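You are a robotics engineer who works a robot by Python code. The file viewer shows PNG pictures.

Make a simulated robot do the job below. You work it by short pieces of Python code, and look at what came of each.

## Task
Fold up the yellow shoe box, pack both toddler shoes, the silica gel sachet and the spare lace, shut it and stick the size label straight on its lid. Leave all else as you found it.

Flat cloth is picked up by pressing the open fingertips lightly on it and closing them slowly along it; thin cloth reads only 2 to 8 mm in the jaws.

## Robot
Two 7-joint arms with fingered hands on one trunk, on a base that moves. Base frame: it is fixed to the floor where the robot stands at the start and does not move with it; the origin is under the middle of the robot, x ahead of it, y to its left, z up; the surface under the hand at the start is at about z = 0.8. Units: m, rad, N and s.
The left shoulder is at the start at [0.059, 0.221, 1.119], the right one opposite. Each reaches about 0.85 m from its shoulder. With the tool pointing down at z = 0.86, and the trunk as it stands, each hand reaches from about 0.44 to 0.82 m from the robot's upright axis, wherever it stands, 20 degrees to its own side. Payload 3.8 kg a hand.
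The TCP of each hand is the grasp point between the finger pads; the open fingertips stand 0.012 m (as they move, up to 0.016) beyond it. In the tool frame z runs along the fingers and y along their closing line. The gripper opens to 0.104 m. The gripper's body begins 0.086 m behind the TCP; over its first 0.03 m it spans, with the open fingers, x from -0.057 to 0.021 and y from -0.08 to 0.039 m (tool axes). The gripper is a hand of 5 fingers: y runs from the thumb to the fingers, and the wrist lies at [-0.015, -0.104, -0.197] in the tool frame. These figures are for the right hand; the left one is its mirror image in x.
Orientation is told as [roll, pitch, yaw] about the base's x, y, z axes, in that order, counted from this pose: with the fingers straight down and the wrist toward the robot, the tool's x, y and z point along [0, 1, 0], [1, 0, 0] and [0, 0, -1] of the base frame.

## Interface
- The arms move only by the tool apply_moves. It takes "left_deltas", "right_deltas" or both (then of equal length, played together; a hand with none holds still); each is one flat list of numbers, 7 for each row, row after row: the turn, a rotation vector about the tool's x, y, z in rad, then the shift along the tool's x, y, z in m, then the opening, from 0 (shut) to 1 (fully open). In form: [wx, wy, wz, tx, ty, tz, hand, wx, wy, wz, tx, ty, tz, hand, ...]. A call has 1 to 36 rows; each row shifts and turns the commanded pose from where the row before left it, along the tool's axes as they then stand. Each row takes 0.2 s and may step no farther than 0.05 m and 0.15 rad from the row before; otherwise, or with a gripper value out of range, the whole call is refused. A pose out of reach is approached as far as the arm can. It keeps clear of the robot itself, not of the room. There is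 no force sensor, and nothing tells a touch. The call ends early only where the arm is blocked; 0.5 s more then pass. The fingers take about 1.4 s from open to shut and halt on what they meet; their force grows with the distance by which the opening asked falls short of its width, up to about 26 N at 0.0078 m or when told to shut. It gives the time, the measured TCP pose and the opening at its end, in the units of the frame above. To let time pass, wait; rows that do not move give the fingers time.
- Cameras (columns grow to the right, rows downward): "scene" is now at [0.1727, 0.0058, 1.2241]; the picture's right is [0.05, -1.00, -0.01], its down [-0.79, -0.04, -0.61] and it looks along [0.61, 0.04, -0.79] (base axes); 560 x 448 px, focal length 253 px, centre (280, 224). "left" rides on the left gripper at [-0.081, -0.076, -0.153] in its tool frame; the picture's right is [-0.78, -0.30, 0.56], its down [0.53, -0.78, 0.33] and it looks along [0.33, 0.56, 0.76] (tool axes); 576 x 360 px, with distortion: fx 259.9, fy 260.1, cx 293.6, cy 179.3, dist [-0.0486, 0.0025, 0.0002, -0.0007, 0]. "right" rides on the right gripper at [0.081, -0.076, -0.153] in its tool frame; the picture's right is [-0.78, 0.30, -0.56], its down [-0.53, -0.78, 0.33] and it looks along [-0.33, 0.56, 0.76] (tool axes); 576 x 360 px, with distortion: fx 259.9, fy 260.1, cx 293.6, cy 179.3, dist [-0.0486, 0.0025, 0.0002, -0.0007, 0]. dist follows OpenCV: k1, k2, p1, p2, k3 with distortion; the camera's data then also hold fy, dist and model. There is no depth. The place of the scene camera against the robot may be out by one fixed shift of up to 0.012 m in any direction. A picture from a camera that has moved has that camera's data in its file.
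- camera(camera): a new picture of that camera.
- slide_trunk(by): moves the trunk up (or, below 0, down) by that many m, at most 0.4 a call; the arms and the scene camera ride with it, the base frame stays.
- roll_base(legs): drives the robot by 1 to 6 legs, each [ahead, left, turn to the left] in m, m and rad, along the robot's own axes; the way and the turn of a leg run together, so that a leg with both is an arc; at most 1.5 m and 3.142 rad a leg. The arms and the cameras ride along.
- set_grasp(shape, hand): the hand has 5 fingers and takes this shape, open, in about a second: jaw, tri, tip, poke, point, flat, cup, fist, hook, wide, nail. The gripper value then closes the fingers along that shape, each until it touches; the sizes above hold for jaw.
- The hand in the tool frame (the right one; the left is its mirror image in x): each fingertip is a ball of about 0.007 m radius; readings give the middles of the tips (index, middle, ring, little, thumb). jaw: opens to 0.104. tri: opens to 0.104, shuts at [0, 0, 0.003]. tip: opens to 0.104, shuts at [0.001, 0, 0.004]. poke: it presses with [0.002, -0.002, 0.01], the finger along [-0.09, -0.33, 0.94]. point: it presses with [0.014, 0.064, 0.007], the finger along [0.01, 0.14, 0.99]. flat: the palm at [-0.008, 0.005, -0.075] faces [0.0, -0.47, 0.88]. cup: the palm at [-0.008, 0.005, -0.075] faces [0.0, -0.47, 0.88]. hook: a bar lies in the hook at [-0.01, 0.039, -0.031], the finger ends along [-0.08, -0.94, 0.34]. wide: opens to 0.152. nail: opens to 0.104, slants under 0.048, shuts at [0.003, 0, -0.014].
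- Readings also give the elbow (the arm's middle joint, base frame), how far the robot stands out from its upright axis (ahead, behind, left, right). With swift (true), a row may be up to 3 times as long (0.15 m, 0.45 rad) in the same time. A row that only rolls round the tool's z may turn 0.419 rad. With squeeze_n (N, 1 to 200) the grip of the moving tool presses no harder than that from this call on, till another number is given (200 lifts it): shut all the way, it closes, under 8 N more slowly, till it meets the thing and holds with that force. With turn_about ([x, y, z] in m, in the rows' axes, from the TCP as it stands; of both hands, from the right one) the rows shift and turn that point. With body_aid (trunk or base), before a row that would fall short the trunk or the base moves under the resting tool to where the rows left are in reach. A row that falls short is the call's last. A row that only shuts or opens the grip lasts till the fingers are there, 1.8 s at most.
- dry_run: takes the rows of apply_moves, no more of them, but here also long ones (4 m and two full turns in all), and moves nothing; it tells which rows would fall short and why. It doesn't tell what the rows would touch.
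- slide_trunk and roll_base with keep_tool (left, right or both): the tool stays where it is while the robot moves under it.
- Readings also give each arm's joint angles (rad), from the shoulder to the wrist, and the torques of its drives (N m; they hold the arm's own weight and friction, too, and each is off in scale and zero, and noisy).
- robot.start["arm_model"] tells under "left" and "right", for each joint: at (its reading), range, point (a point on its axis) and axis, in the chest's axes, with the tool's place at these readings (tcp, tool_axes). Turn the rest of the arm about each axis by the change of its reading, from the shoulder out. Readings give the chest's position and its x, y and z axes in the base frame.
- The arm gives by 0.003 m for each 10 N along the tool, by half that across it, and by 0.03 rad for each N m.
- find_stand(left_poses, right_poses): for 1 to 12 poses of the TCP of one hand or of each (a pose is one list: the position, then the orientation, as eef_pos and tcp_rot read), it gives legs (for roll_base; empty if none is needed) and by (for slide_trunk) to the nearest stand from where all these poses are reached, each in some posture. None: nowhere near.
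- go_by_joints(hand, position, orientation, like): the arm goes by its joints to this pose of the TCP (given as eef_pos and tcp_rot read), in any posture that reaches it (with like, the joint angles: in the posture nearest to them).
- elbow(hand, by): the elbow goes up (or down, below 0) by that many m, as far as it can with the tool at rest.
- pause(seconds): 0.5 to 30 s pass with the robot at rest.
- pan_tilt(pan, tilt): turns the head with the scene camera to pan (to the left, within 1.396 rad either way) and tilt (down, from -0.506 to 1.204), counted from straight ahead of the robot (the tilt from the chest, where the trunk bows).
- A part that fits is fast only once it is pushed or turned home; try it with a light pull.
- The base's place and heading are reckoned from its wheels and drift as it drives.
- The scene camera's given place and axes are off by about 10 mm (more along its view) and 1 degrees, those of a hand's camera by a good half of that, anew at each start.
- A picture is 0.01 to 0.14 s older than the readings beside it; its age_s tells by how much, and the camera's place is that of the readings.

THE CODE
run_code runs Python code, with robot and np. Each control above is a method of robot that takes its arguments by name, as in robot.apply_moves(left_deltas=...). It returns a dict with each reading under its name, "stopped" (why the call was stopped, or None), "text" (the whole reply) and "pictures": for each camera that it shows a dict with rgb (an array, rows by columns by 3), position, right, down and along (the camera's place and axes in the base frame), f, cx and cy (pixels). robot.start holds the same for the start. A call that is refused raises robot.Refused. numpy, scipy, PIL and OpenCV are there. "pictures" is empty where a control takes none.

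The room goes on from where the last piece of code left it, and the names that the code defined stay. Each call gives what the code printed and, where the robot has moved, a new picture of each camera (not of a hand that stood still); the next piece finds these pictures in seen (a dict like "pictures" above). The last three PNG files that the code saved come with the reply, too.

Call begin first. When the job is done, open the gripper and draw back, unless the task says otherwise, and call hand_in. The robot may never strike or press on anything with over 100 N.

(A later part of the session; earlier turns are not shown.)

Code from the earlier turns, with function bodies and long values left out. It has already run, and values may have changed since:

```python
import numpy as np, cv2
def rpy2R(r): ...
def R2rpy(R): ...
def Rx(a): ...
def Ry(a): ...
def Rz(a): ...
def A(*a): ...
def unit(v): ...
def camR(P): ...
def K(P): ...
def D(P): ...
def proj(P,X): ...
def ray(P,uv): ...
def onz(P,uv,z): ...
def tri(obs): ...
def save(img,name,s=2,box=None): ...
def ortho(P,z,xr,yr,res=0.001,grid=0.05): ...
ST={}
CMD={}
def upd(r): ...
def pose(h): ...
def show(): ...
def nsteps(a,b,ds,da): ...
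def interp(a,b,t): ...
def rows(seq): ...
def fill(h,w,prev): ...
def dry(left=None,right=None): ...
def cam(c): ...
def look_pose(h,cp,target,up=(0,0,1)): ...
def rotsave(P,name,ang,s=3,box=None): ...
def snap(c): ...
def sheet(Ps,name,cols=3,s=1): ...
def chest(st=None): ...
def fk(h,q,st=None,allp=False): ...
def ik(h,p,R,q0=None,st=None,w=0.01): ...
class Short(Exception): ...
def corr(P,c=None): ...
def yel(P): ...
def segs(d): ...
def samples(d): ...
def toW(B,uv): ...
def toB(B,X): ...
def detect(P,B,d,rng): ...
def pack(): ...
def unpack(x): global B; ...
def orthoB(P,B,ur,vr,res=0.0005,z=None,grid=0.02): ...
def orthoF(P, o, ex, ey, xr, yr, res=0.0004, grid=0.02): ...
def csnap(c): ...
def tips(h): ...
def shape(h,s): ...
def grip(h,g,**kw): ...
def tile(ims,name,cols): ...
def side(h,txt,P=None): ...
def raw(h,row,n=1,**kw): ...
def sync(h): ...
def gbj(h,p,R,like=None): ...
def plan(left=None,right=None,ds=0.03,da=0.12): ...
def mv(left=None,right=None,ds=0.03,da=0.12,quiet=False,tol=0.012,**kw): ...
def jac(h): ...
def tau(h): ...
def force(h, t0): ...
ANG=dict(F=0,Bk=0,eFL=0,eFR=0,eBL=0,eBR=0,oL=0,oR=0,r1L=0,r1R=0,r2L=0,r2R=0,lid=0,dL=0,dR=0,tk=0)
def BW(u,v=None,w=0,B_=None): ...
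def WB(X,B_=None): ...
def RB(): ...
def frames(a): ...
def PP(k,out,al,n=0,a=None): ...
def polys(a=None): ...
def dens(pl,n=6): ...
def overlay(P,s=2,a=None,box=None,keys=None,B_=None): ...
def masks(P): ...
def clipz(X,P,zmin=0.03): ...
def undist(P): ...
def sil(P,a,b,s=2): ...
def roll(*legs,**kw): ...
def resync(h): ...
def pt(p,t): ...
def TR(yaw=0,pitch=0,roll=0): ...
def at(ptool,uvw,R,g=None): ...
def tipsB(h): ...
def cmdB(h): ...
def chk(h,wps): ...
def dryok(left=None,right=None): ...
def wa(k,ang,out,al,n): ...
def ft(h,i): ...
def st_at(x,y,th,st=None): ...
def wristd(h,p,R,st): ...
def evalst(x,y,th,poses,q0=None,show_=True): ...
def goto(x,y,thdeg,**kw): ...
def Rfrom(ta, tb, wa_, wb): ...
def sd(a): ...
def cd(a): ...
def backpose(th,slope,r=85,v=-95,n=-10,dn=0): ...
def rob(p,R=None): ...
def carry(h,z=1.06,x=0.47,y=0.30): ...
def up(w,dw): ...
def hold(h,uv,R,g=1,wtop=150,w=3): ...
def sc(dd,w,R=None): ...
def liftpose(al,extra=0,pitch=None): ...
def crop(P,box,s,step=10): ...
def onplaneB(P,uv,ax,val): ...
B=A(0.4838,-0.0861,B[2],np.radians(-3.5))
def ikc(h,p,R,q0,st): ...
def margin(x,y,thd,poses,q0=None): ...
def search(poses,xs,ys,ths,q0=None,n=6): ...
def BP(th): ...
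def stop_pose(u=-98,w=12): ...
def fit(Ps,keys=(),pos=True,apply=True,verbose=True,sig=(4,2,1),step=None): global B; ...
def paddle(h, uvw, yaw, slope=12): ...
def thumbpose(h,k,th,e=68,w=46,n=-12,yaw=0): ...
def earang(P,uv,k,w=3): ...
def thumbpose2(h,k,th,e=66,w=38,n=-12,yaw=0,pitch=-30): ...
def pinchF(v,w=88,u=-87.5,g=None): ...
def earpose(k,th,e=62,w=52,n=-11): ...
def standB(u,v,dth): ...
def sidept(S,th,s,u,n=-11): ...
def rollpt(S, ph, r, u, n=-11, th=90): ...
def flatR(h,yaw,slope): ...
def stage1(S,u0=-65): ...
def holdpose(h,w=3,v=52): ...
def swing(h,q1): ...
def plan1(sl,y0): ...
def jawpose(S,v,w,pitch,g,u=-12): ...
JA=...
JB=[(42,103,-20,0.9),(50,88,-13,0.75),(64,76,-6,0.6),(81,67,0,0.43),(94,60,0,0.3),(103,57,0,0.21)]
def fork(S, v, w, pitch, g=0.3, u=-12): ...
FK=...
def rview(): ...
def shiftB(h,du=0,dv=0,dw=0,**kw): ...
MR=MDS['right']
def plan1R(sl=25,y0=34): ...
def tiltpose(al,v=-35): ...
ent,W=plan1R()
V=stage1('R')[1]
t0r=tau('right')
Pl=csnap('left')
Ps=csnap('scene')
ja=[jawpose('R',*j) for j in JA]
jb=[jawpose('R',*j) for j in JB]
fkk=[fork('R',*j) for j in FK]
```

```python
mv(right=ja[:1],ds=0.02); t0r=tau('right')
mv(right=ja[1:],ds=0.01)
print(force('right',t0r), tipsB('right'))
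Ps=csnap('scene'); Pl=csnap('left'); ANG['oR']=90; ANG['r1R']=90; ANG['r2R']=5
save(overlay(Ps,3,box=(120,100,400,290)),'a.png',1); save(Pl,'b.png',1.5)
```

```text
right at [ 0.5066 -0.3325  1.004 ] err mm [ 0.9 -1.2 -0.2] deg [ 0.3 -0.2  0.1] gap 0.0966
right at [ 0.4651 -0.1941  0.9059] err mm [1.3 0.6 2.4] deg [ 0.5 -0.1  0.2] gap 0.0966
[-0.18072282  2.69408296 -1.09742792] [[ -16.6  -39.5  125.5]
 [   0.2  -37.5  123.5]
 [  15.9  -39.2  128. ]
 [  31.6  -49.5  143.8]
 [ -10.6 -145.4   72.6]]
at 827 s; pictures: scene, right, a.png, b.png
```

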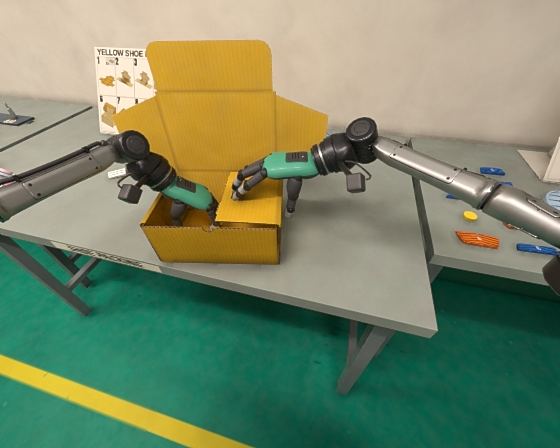

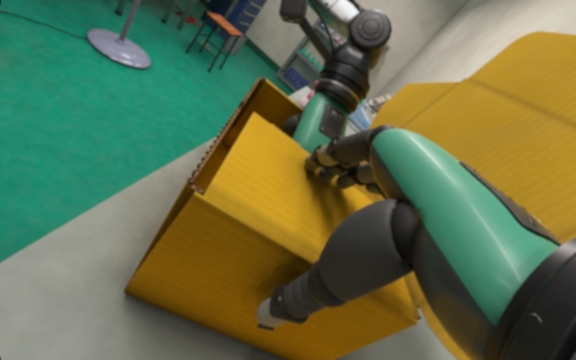

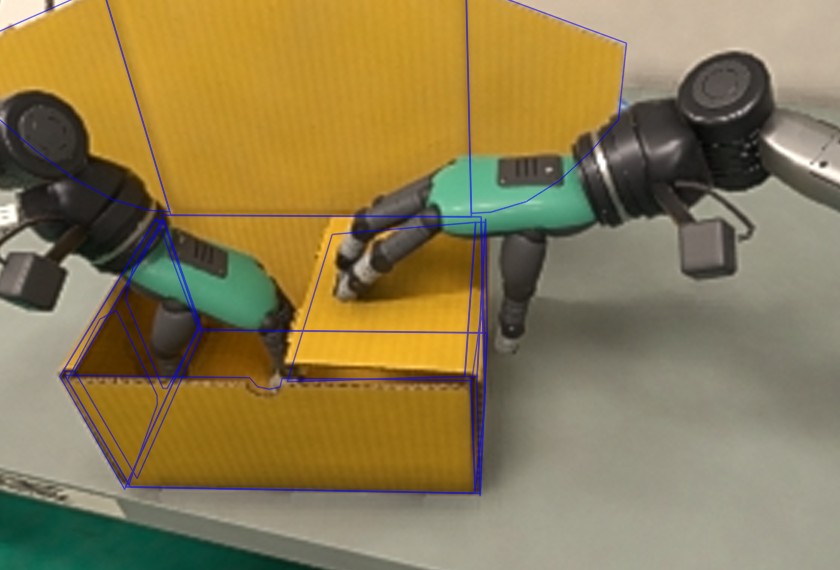

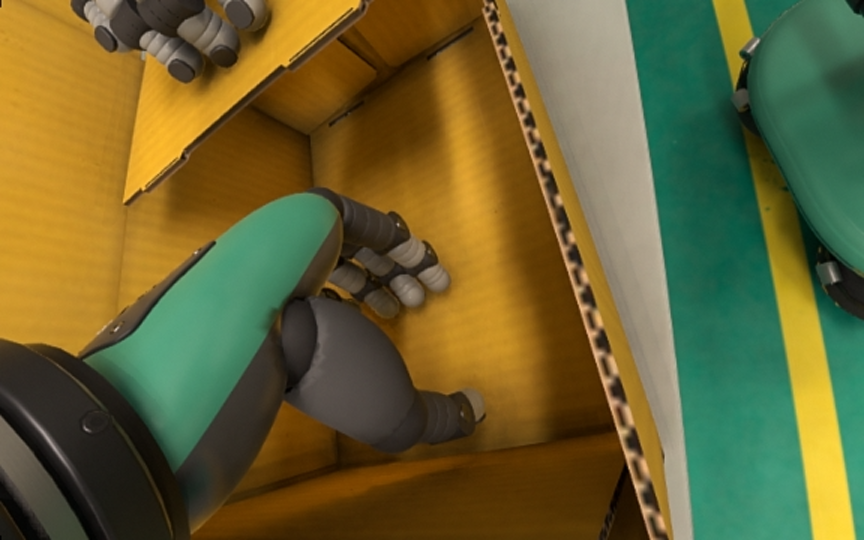

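```python
mv(right=jb[:2],ds=0.008)
print(force('right',t0r), tipsB('right'))
Pl1=csnap('left')
mv(right=jb[2:4],ds=0.008)
print(force('right',t0r), tipsB('right'))
Ps=csnap('scene'); Pl=csnap('left'); ANG['r2R']=45
save(overlay(Ps,3,box=(120,100,400,290)),'a.png',1); tile([Pl1['rgb'],Pl['rgb']],'b.png',2)
```

```text
right at [ 0.4679 -0.1996  0.8876] err mm [ 3.3 -2.1  1.3] deg [ 0.4 -0.  -0.2] gap 0.0864
[ 0.85812826  2.68865413 -1.40264866] [[ -14.8  -54.1   88.7]
 [   2.1  -49.1   90.7]
 [  17.3  -54.5   93.7]
 [  33.6  -57.4  107.1]
 [  -9.5 -141.3   66.8]]
right at [ 0.4685 -0.2119  0.8785] err mm [-0.4 -0.4  2.7] deg [ 0.2 -0.1 -0.3] gap 0.0683
[ 3.58728164  0.96424944 -0.81184618] [[ -18.4  -69.9   69.5]
 [  -1.1  -66.2   69.7]
 [  14.5  -71.    73.7]
 [  29.9  -70.    85.8]
 [ -13.2 -149.4   70.1]]
at 832 s; pictures: scene, right, a.png, b.png
```

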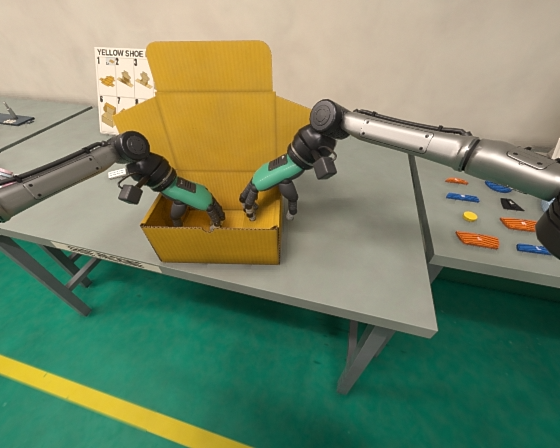

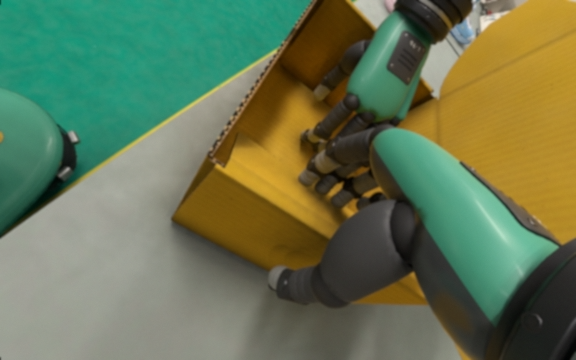

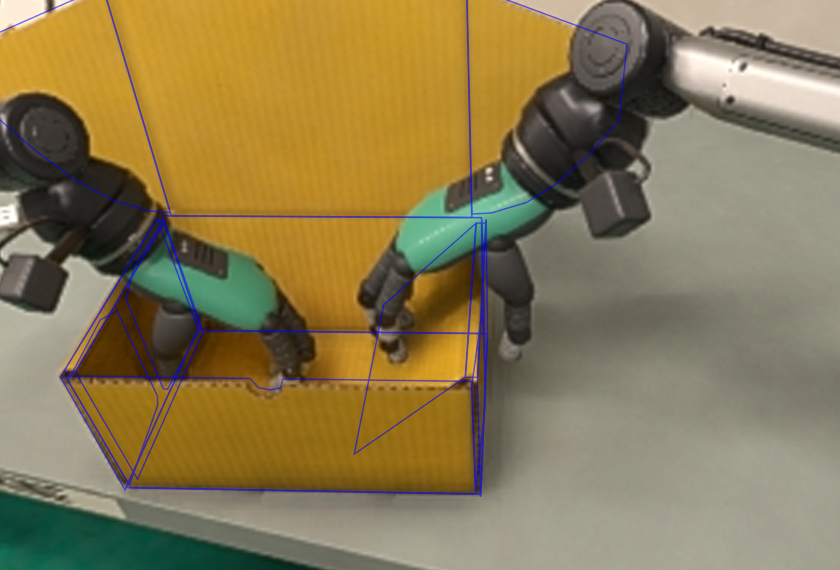

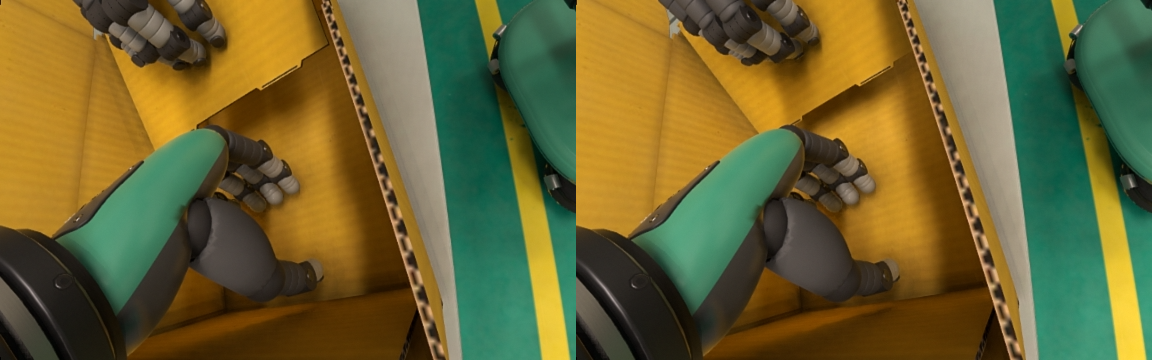

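```python
mv(right=jb[4:],ds=0.008)
print(force('right',t0r), tipsB('right'))
Pl1=csnap('left')
mv(right=[jb[3],jb[1],ja[-1],ja[-3],ja[-5],(BW(-12,-170,240),None,1),(BW(-12,-230,230),TR(90,-45),1)],ds=0.02)
Ps=csnap('scene'); Pl=csnap('left'); ANG['oR']=70; ANG['r1R']=60; ANG['r2R']=40
fit([Ps],keys=['oR','r2R'],pos=True,apply=True)
save(overlay(Ps,3,box=(120,100,400,290)),'a.png',1); tile([Pl1['rgb'],Pl['rgb']],'b.png',2)
```

```text
right at [ 0.4731 -0.2213  0.866 ] err mm [1.1 0.3 0.2] deg [ 0.5 -0.1 -0.2] gap 0.0319
[ 3.24030408  2.05215201 -2.33797347] [[ -17.1  -97.3   58. ]
 [   0.6  -95.1   57.8]
 [  16.1  -96.3   61.3]
 [  32.1  -98.    73.3]
 [ -11.3 -138.3   59.2]]
right at [ 0.5039 -0.326   1.0367] err mm [-0.1 -0.1  1.9] deg [-0.1 -0.2  0.2] gap 0.1029
fit 7018 -> 6903 B [ 0.4473 -0.1007] 16.3 {'F': 89.0, 'Bk': 88.2, 'eFL': 86.0, 'eFR': 87.0, 'eBL': 88.0, 'eBR': 87.0, 'oL': 90.0, 'oR': 67.6, 'r1L': 90.0, 'r1R': 60.0, 'r2L': 90.0, 'r2R': 42.1, 'lid': -3.6}
at 839 s; pictures: scene, right, a.png, b.png
```

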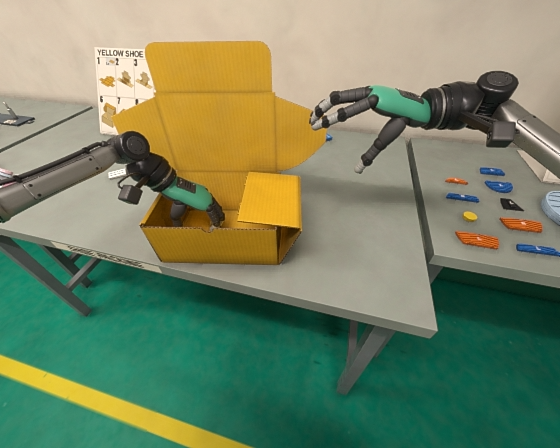

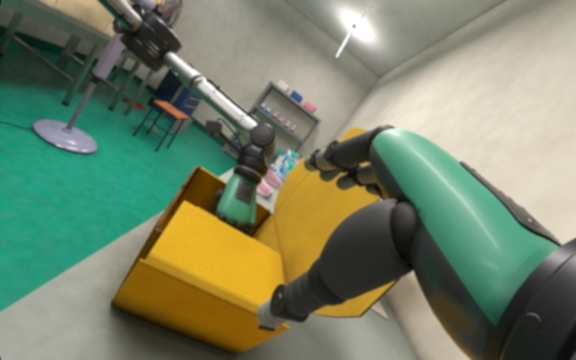

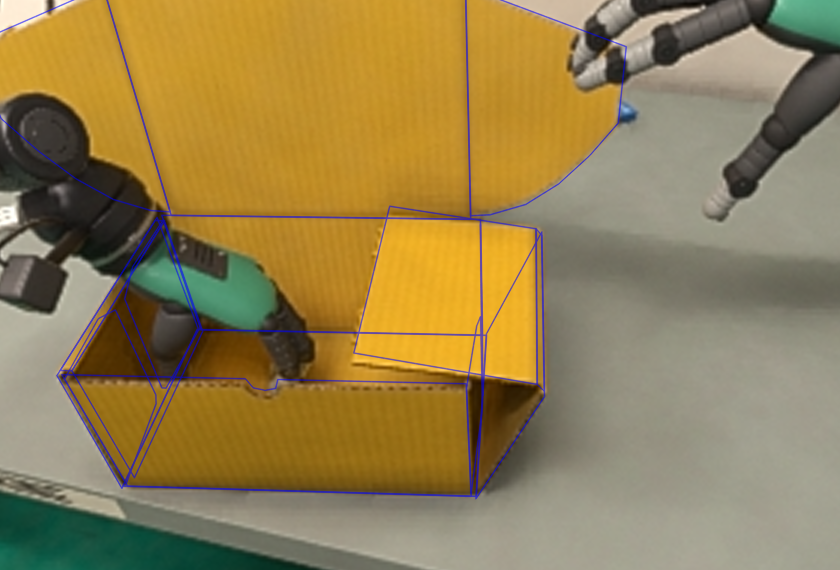

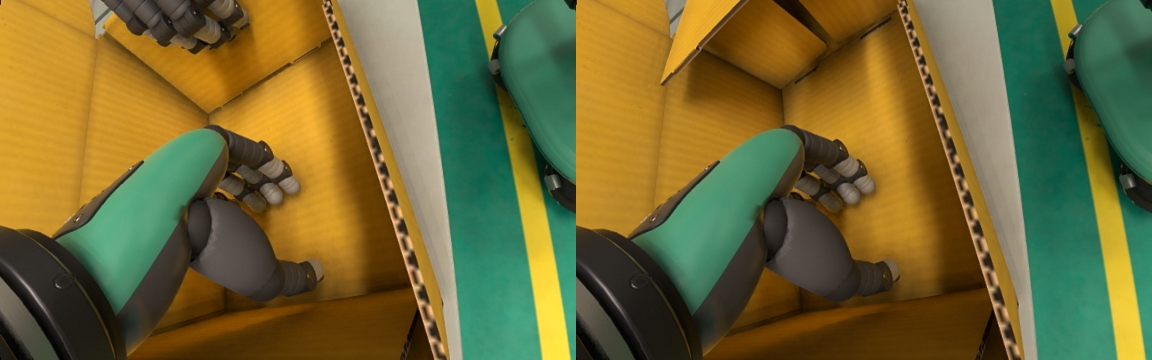

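```python
B=A(0.448,-0.1021,B[2],np.radians(16.8))
grip('right',0.3,squeeze_n=200)
fkk=[fork('R',*j) for j in FK]
mv(right=fkk[:2],ds=0.02); t0r=tau('right'); print(tipsB('right'))
mv(right=fkk[2:7],ds=0.008)
print(force('right',t0r), tipsB('right'))
Ps=csnap('scene'); Pl=csnap('left'); ANG['oR']=90; ANG['r1R']=90; ANG['r2R']=30
save(overlay(Ps,3,box=(120,100,400,290)),'a.png',1); save(Pl,'b.png',1.5)
```

```text
right at [ 0.4915 -0.2804  0.9157] err mm [ 2.2  0.1 -0.3] deg [ 0.2 -0.   0.1] gap 0.0333
[[ -15.8 -165.4  125.2]
 [   1.2 -166.1  125.6]
 [  18.8 -167.7  128.1]
 [  34.2 -175.4  137.6]
 [ -10.  -196.9   90.3]]
right at [ 0.4722 -0.2217  0.9193] err mm [ 0.7 -0.3  1. ] deg [ 0.2 -0.1 -0.1] gap 0.0322
[ 2.2112457   4.47740114 -0.04584825] [[ -17.2  -99.8  121.8]
 [  -0.2 -100.4  122.4]
 [  17.4 -101.1  125.4]
 [  32.7 -105.2  137. ]
 [ -11.6 -141.4   99.8]]
at 845 s; pictures: scene, right, a.png, b.png
```

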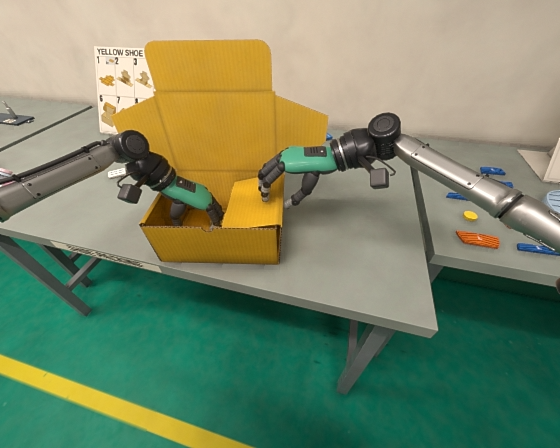

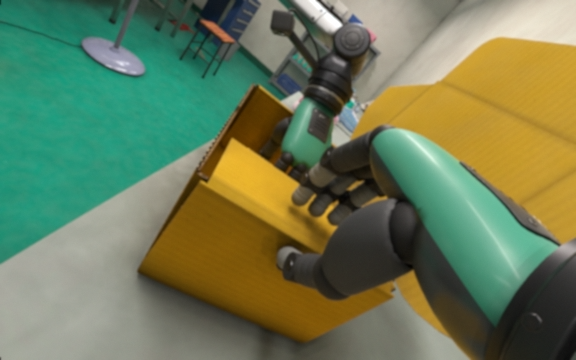

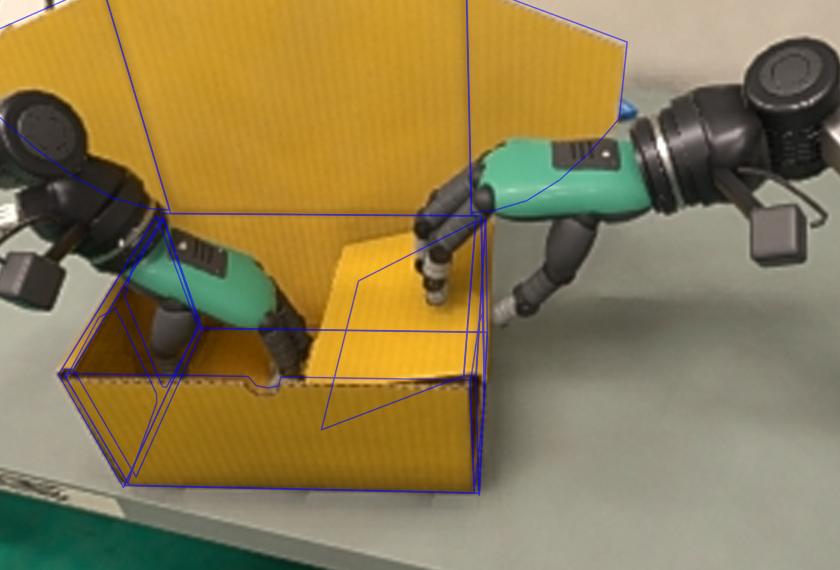

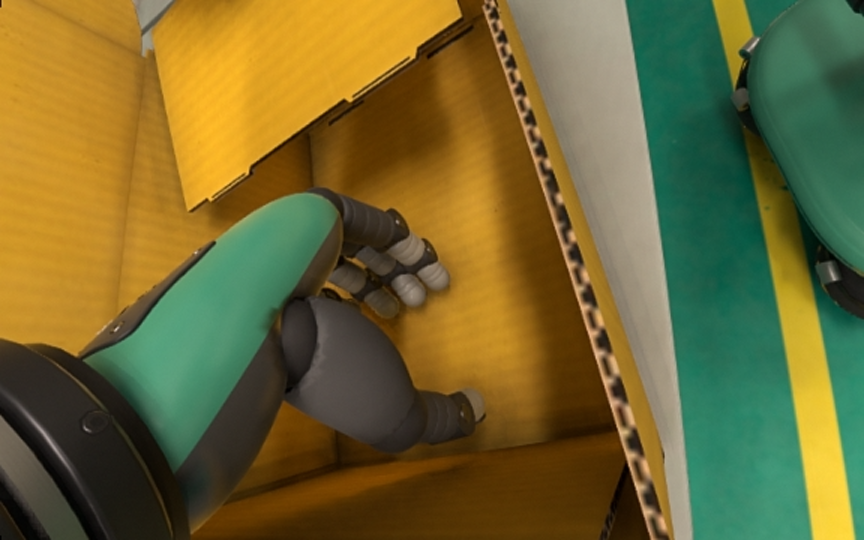

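```python
mv(right=fkk[7:],ds=0.008)
print(force('right',t0r), tipsB('right'))
Pl1=csnap('left')
grip('right',0); print(ST['right_finger_gap'],tipsB('right'))
Ps=csnap('scene'); Pl=csnap('left'); ANG['r2R']=85
save(overlay(Ps,3,box=(120,100,400,290)),'a.png',1); tile([Pl1['rgb'],Pl['rgb']],'b.png',2)
```

```text
right at [ 0.4696 -0.2176  0.8679] err mm [-0.7 -0.1  2.1] deg [ 0.5 -0.1  0.2] gap 0.0293
[ 5.67436852  4.31129152 -2.74432989] [[ -18.6  -93.7   58.6]
 [  -1.6  -94.5   60.3]
 [  16.   -93.6   63.3]
 [  31.3  -91.8   75.5]
 [ -12.5 -140.9   60.6]]
0.021 [[ -18.9 -101.3   59.2]
 [  -0.5 -101.2   58.8]
 [  15.5 -101.3   61. ]
 [  32.  -102.1   74. ]
 [ -11.5 -134.1   60.2]]
at 849 s; pictures: scene, right, a.png, b.png
```

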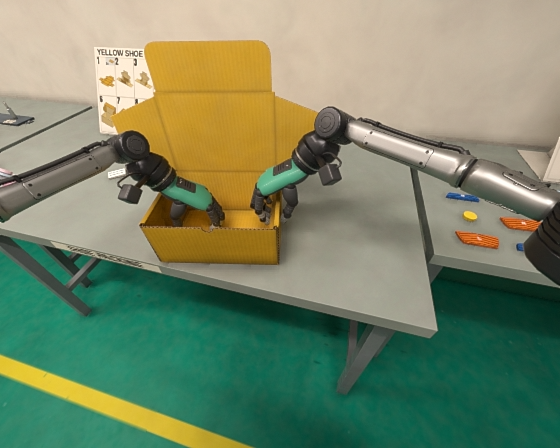

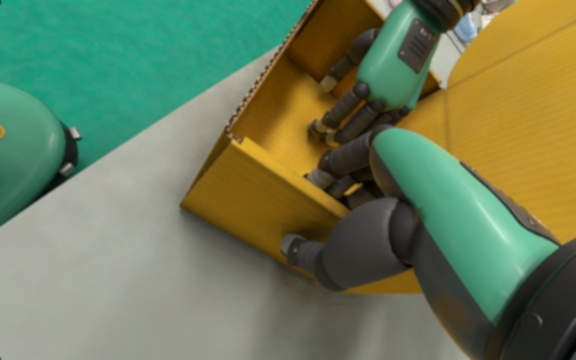

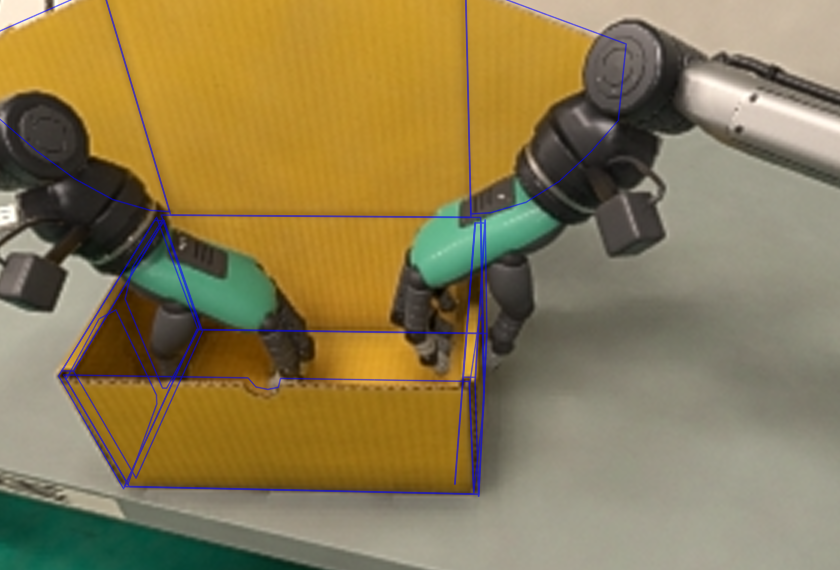

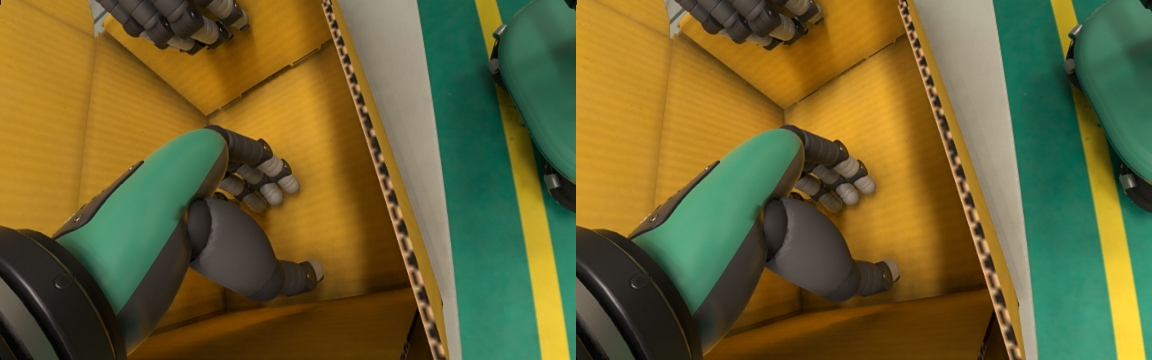

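```python
grip('right',0.35)
mv(right=[fork('R',140,100,0,0.35),fork('R',140,140,0,0.35)],ds=0.015)
grip('right',0.09)
mv(right=[fork('R',138,138,0,0.09)],ds=0.015)
print(tipsB('right'))
Ps=csnap('scene'); Pl=csnap('left'); Pr=csnap('right'); ANG['r2R']=50
save(overlay(Ps,3,box=(120,100,400,290)),'a.png',1); tile([overlay(Pl,1),overlay(Pr,1)],'b.png',2)
```

```text
right at [ 0.4701 -0.217   0.9487] err mm [ 0.6 -2.   0.9] deg [ 0.4 -0.2  0.2] gap 0.0374
right at [ 0.474  -0.2254  0.9458] err mm [1.1 0.6 0. ] deg [ 0.4 -0.2  0.2] gap 0.0087
[[ -16.9 -113.8  136.4]
 [   0.4 -114.2  137. ]
 [  16.3 -113.5  141.2]
 [  32.1 -110.   153. ]
 [ -10.9 -137.9  137.6]]
at 855 s; pictures: scene, right, a.png, b.png
```

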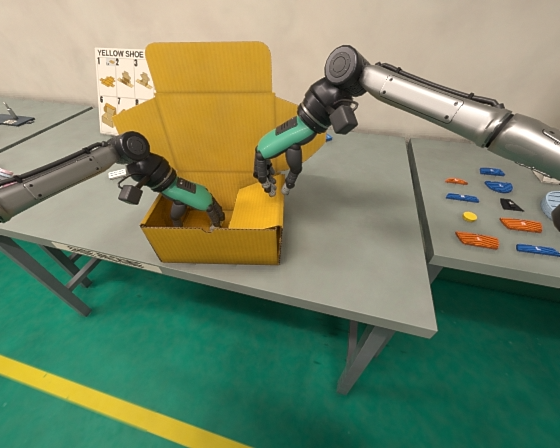

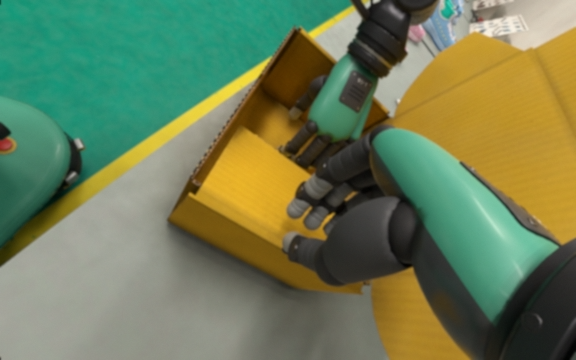

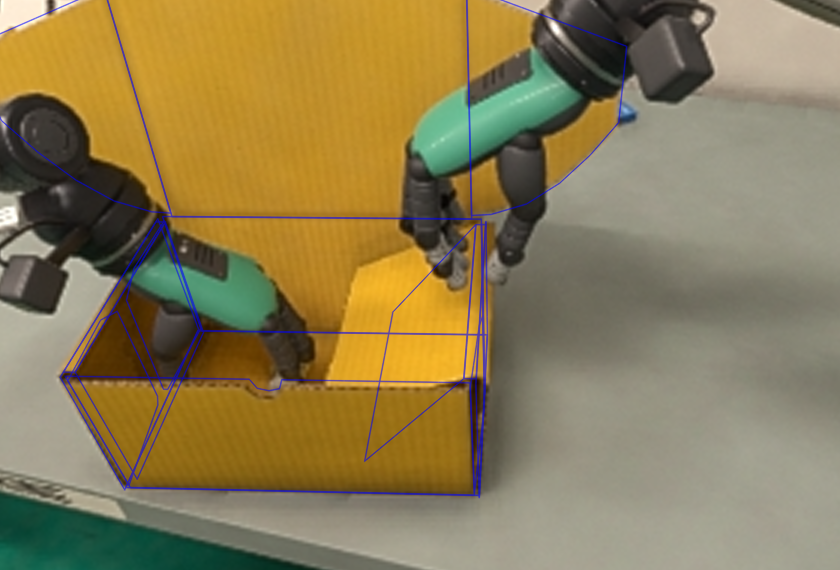

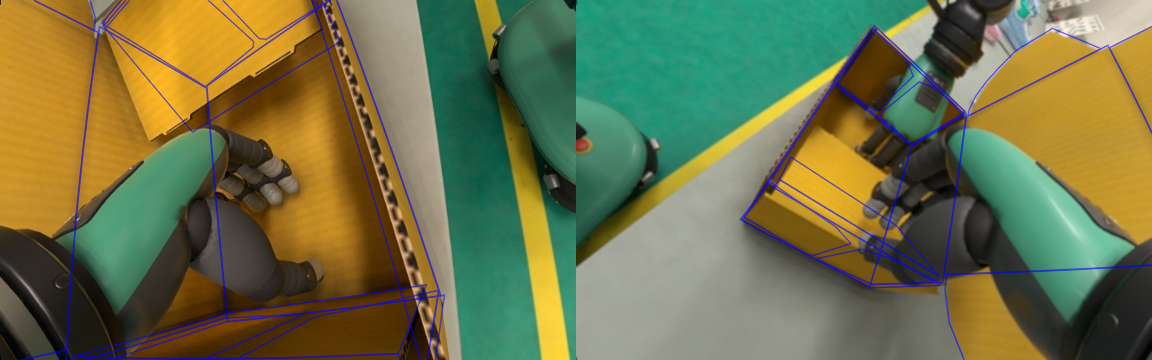

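```python
mv(right=[fork('R',152,130,-35,0.09),fork('R',150,111,-38,0.09)],ds=0.012)
t0r=tau('right')
mv(right=[fork('R',138,110,-38,0.09),fork('R',138,106,-20,0.09),fork('R',138,98,0,0.09)],ds=0.005,da=0.08)
print(force('right',t0r), tipsB('right')); t0r=tau('right')
Pr1=csnap('right')
mv(right=[fork('R',138,60,0,0.09)],ds=0.006)
print(force('right',t0r), tipsB('right'))
Ps=csnap('scene'); Pl=csnap('left'); Pr=csnap('right'); ANG['r2R']=88
save(overlay(Ps,3,box=(120,100,400,290)),'a.png',1); tile([Pr1['rgb'],Pl['rgb']],'b.png',2)
```

```text
right at [ 0.4762 -0.2419  0.9274] err mm [-1.4 -0.2  1.8] deg [ 0.2 -0.1 -0.1] gap 0.0087
right at [ 0.4714 -0.2248  0.9098] err mm [-1.5  1.2  4. ] deg [ 0.3 -0.3 -0.2] gap 0.0123
[ 4.93515494  1.34032326 -9.05783218] [[ -19.4 -112.6  101. ]
 [  -2.3 -112.2  101.9]
 [  14.2 -113.   104.7]
 [  29.4 -114.7  117.1]
 [ -13.1 -135.3  102.7]]
right at [ 0.4733 -0.2207  0.8868] err mm [ 0.4  5.3 19. ] deg [ 1.  -0.6  0.1] gap 0.0119
TEXT:  | stopped: None
left [ 0.4215 -0.0422  0.8207] [  0.2   9.1 -59.8] gap 0.0524 jaw q [ 1.37  0.87 -1.27  1.35  1.72 -1.22 -0.93] elb [0.07 0.06 1.05]
right [ 0.4733 -0.2207  0.8868] [ -0.9  -0.8 106.9] gap 0.0119 jaw q [ 1.6   0.29 -1.45  1.12  1.91 -1.12 -0.9 ] elb [ 0.34 -0.6   1.08]
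t 861.5 stopped None base [-0.0681, -0.4166, 0.258] trunk [-0.199, 0.258]
Traceback (most recent call last):
  File "code124", line 6, in <module>
    mv(right=[fork('R',138,60,0,0.09)],ds=0.006)
    ~~^^^^^^^^^^^^^^^^^^^^^^^^^^^^^^^^^^^^^^^^^^
Short
at 861 s; pictures: scene, right
```

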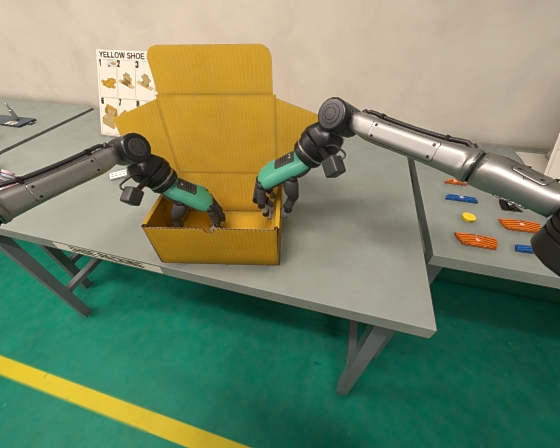

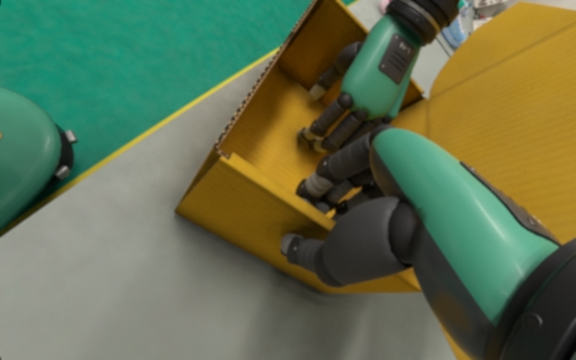

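```python
CMD['right']=fork('R',138,60,0,0.09)[:2]
print(force('right',t0r), tipsB('right'))
Pl=csnap('left')
save(Pl,'b.png',3,box=(60,0,400,200))
```

```text
[  1.16665298  -2.44476492 -22.12956173] [[ -15.6 -106.7   78.1]
 [  -0.  -106.4   78.4]
 [  17.4 -107.1   82.5]
 [  32.  -110.1   95.9]
 [ -10.3 -134.8   78.5]]
at 861 s; pictures: b.png
```

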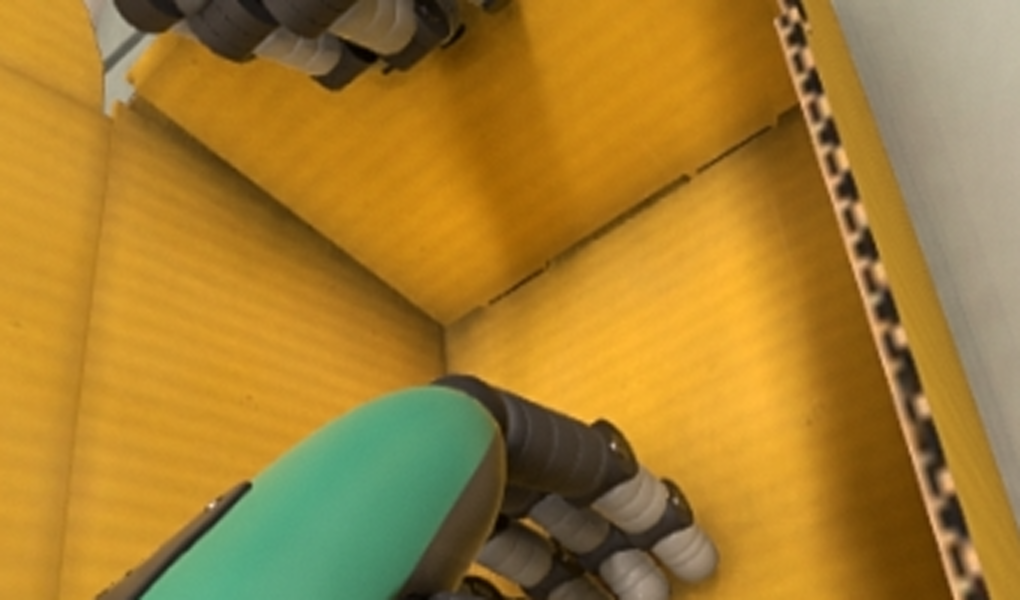

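```python
mv(right=[fork('R',138,82,0,0.09)],ds=0.008,tol=0.025)
grip('right',0.2)
t0r=tau('right'); print(tipsB('right'))
mv(right=[fork('R',139,60,0,0.2),fork('R',139,42,0,0.2)],ds=0.006,tol=0.025)
print(force('right',t0r), tipsB('right'))
Pl1=csnap('left')
grip('right',0); print(ST['right_finger_gap'],force('right',t0r),tipsB('right'))
Pl=csnap('left')
tile([crop(Pl1,(60,0,400,200),2),crop(Pl,(60,0,400,200),2)],'b.png',2)
```

```text
right at [ 0.4722 -0.2257  0.8874] err mm [-0.7  0.3 -2.4] deg [-0.1 -0.   0.2] gap 0.011
[[ -17.6 -105.1   82.4]
 [  -0.7 -104.2   82.4]
 [  15.7 -106.    85.9]
 [  32.3 -110.8   99.4]
 [ -11.5 -145.    83.9]]
right at [ 0.4725 -0.2215  0.8526] err mm [ 1.  -0.   2.8] deg [ 0.4 -0.2  0.2] gap 0.0225
[-0.10905753 -2.02446642 -4.55289606] [[ -17.3 -101.    43.9]
 [   0.4 -101.2   43.8]
 [  17.4 -103.4   47.8]
 [  32.5 -106.7   61.1]
 [ -10.8 -141.4   45.1]]
0.0197 [-0.82450023  1.13879997 -3.57860175] [[ -16.2 -106.    43.4]
 [  -0.3 -105.    44.3]
 [  16.3 -106.2   47.8]
 [  32.  -108.9   60.7]
 [ -10.  -139.5   45.7]]
at 867 s; pictures: scene, right, b.png
```

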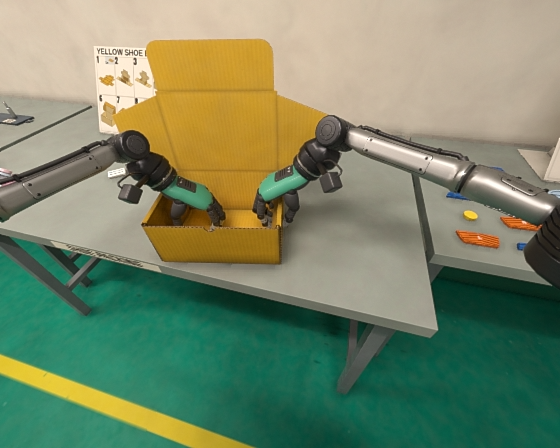

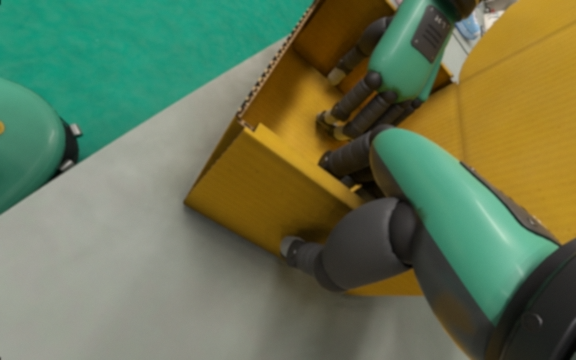

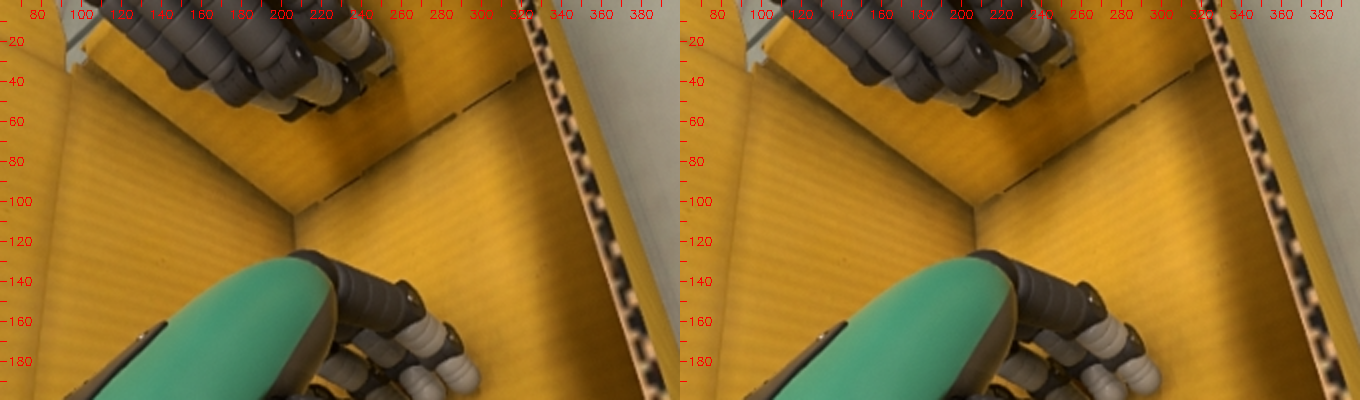

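```python
for g in (0.16,0,0.12,0,0.1,0):
    grip('right',g); print(g,ST['right_finger_gap'],np.round(force('right',t0r),1),tipsB('right')[[0,1,2,4],1])
Pl=csnap('left')
save(crop(Pl,(60,0,400,200),3),'b.png',1)
```

```text
0.16 0.0207 [-0.5  2.9 -3.6] [-105.8 -106.2 -107.3 -139.4]
0 0.0198 [-0.4  3.6 -3.7] [-106.5 -106.  -106.7 -137.9]
0.12 0.0172 [-1.7  2.6 -2.9] [-108.2 -107.  -108.2 -138. ]
0 0.0161 [-0.8  4.4 -3.9] [-108.9 -107.4 -109.  -137.9]
0.1 0.0166 [-1.2  4.1 -3.3] [-108.5 -107.5 -108.4 -137.9]
0 0.0166 [-1.8  4.2 -3.3] [-111.1 -110.4 -110.5 -139.3]
at 872 s; pictures: scene, right, b.png
```

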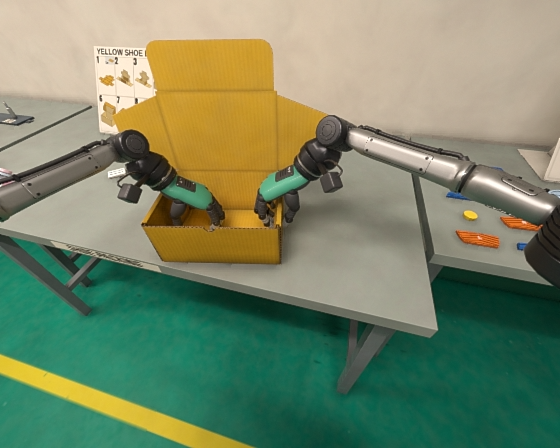

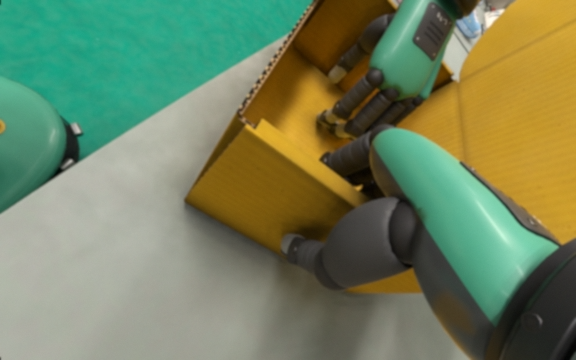

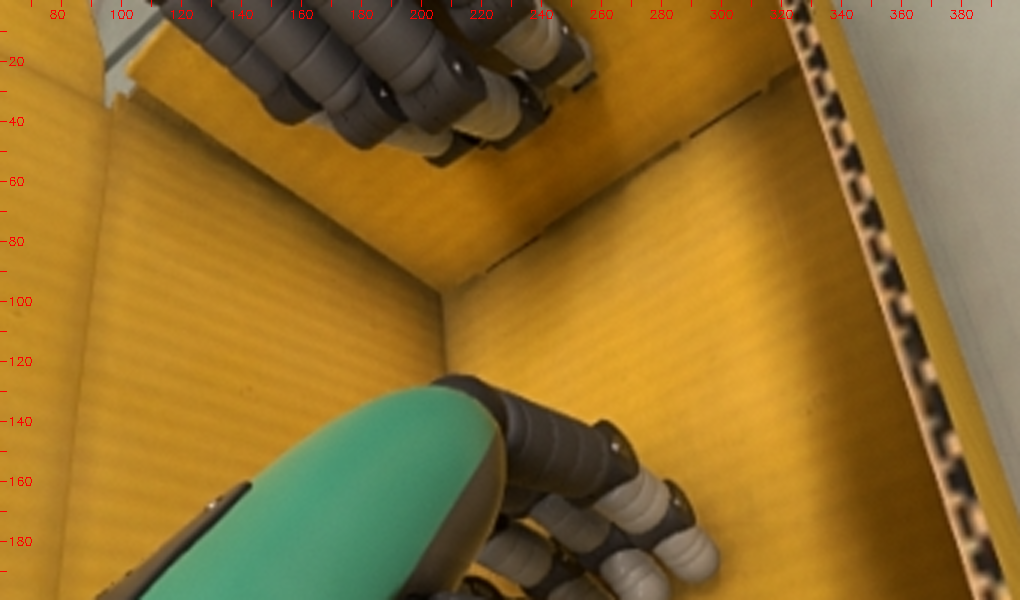

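```python
for g in (0.12,0,0.12,0,0.09,0,0.08,0):
    grip('right',g); print(g,ST['right_finger_gap'],np.round(force('right',t0r),1),tipsB('right')[[0,1,2,4],1])
Pl=csnap('left')
save(crop(Pl,(60,0,400,200),3),'b.png',1)
```

```text
0.12 0.0168 [-0.5  5.7 -4. ] [-110.6 -109.2 -110.3 -139.1]
0 0.0142 [-1.5  6.  -3.6] [-112.5 -112.5 -113.3 -137.4]
0.12 0.0143 [-1.1  5.4 -3.7] [-111.8 -109.9 -112.1 -139.1]
0 0.0119 [-1.1  7.2 -1.5] [-114.9 -113.6 -113.7 -132.7]
0.09 0.0118 [-1.4  4.7 -1.2] [-113.6 -111.9 -113.3 -134.3]
0 0.0083 [-0.7  6.5 -2. ] [-115.1 -115.7 -114.9 -133.7]
0.08 0.0095 [-1.3  3.7 -0.8] [-113.1 -112.5 -112.9 -134.7]
0 0.0037 [-0.2  0.9 -1.2] [-113.5 -114.  -112.9 -135.5]
at 877 s; pictures: scene, right, b.png
```

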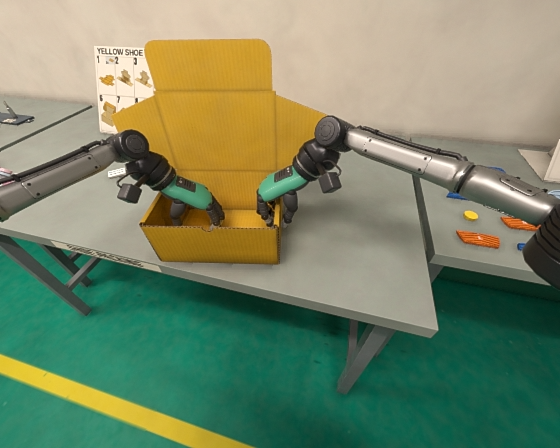

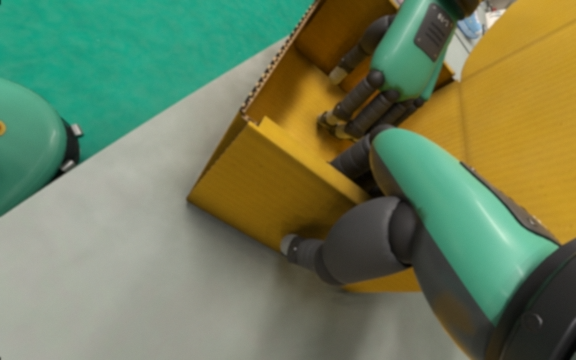

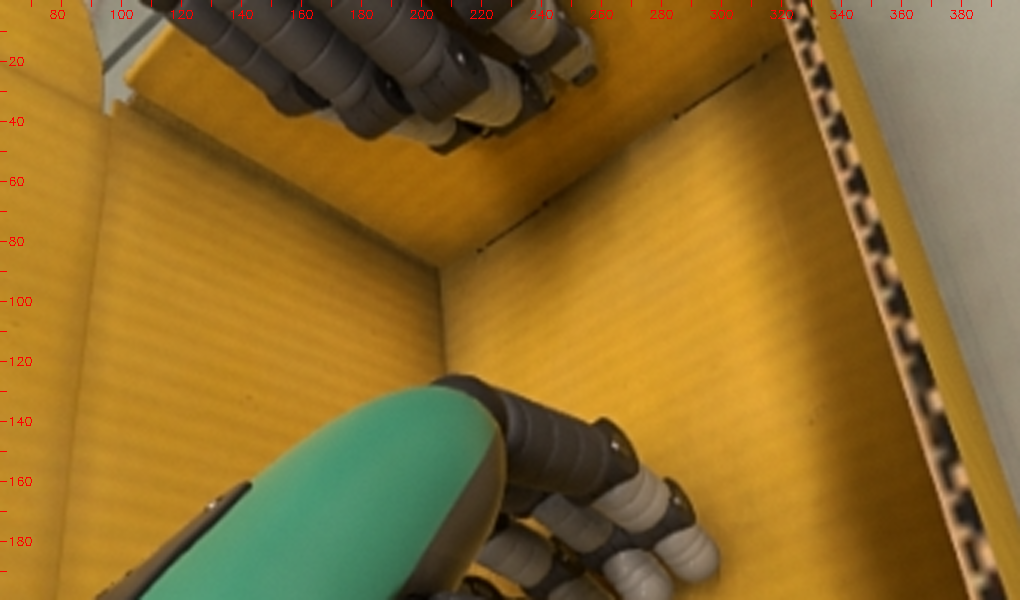

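```python
grip('right',0.085)
for w in (34,26,19,13):
    mv(right=[fork('R',138,w,0,0.085)],ds=0.004,tol=0.03,quiet=True)
    f=force('right',t0r); print(w,ST['right_finger_gap'],np.round(f,1),tipsB('right')[4])
    if f[2]<-26: break
Pl=csnap('left')
save(crop(Pl,(60,0,400,200),3),'b.png',1)
```

```text
34 0.0085 [ 0.2 -1.3 -1.7] [ -12.6 -138.9   35.8]
26 0.0075 [ 0.2 -3.5 -6.2] [ -11.6 -138.8   30. ]
19 0.0085 [ -1.6  -4.2 -13. ] [ -11.1 -139.2   27.7]
13 0.0078 [ -0.9  -2.2 -21.5] [ -11.2 -138.1   25.8]
at 882 s; pictures: scene, right, b.png
```

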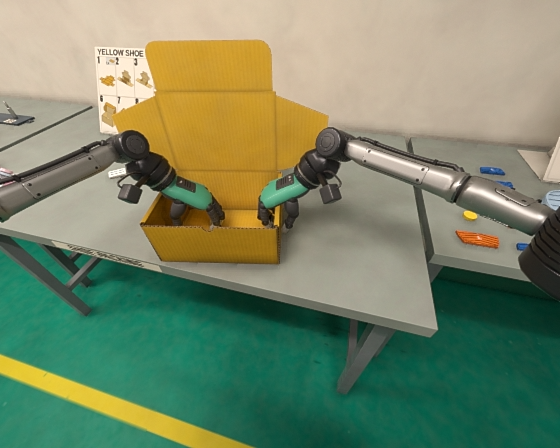

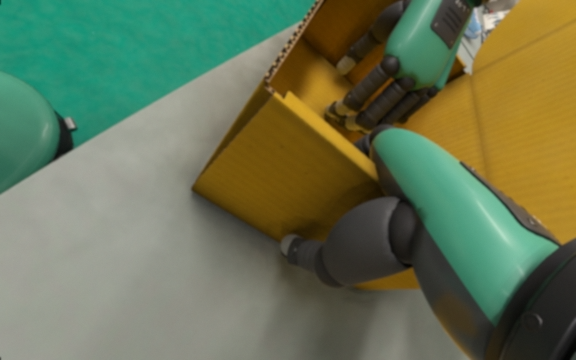

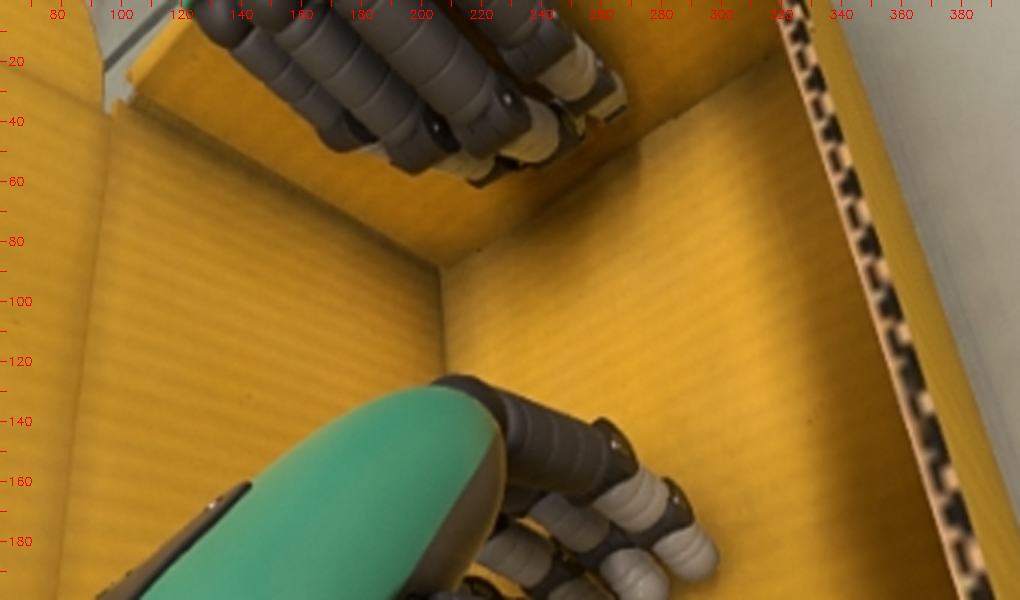

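```python
grip('right',0); print(ST['right_finger_gap'],np.round(force('right',t0r),1),tipsB('right')[4])
grip('right',0.35); print(ST['right_finger_gap'],np.round(force('right',t0r),1),tipsB('right')[4])
Pl1=csnap('left')
p,R=CMD['right']
mv(right=[(p+A(0,0,0.03),R),(p+A(0,0,0.15),R)],ds=0.012,tol=0.02)
Ps=csnap('scene'); Pl=csnap('left'); Pr=csnap('right'); ANG['r2R']=90
tile([crop(Pl1,(60,0,400,200),2),crop(Pl,(60,0,400,200),2)],'b.png',2)
save(Ps,'a.png',4,box=(120,150,320,280))
```

```text
0.0007 [ -1.4  -3.  -21.1] [ -11.  -133.3   26.4]
0.0361 [ -0.8  -2.4 -20.9] [ -11.4 -150.2   25.7]
right at [ 0.4731 -0.2279  0.9709] err mm [ 0.1 -1.6  0.1] deg [ 0.2 -0.  -0. ] gap 0.0362
at 888 s; pictures: scene, right, b.png, a.png
```

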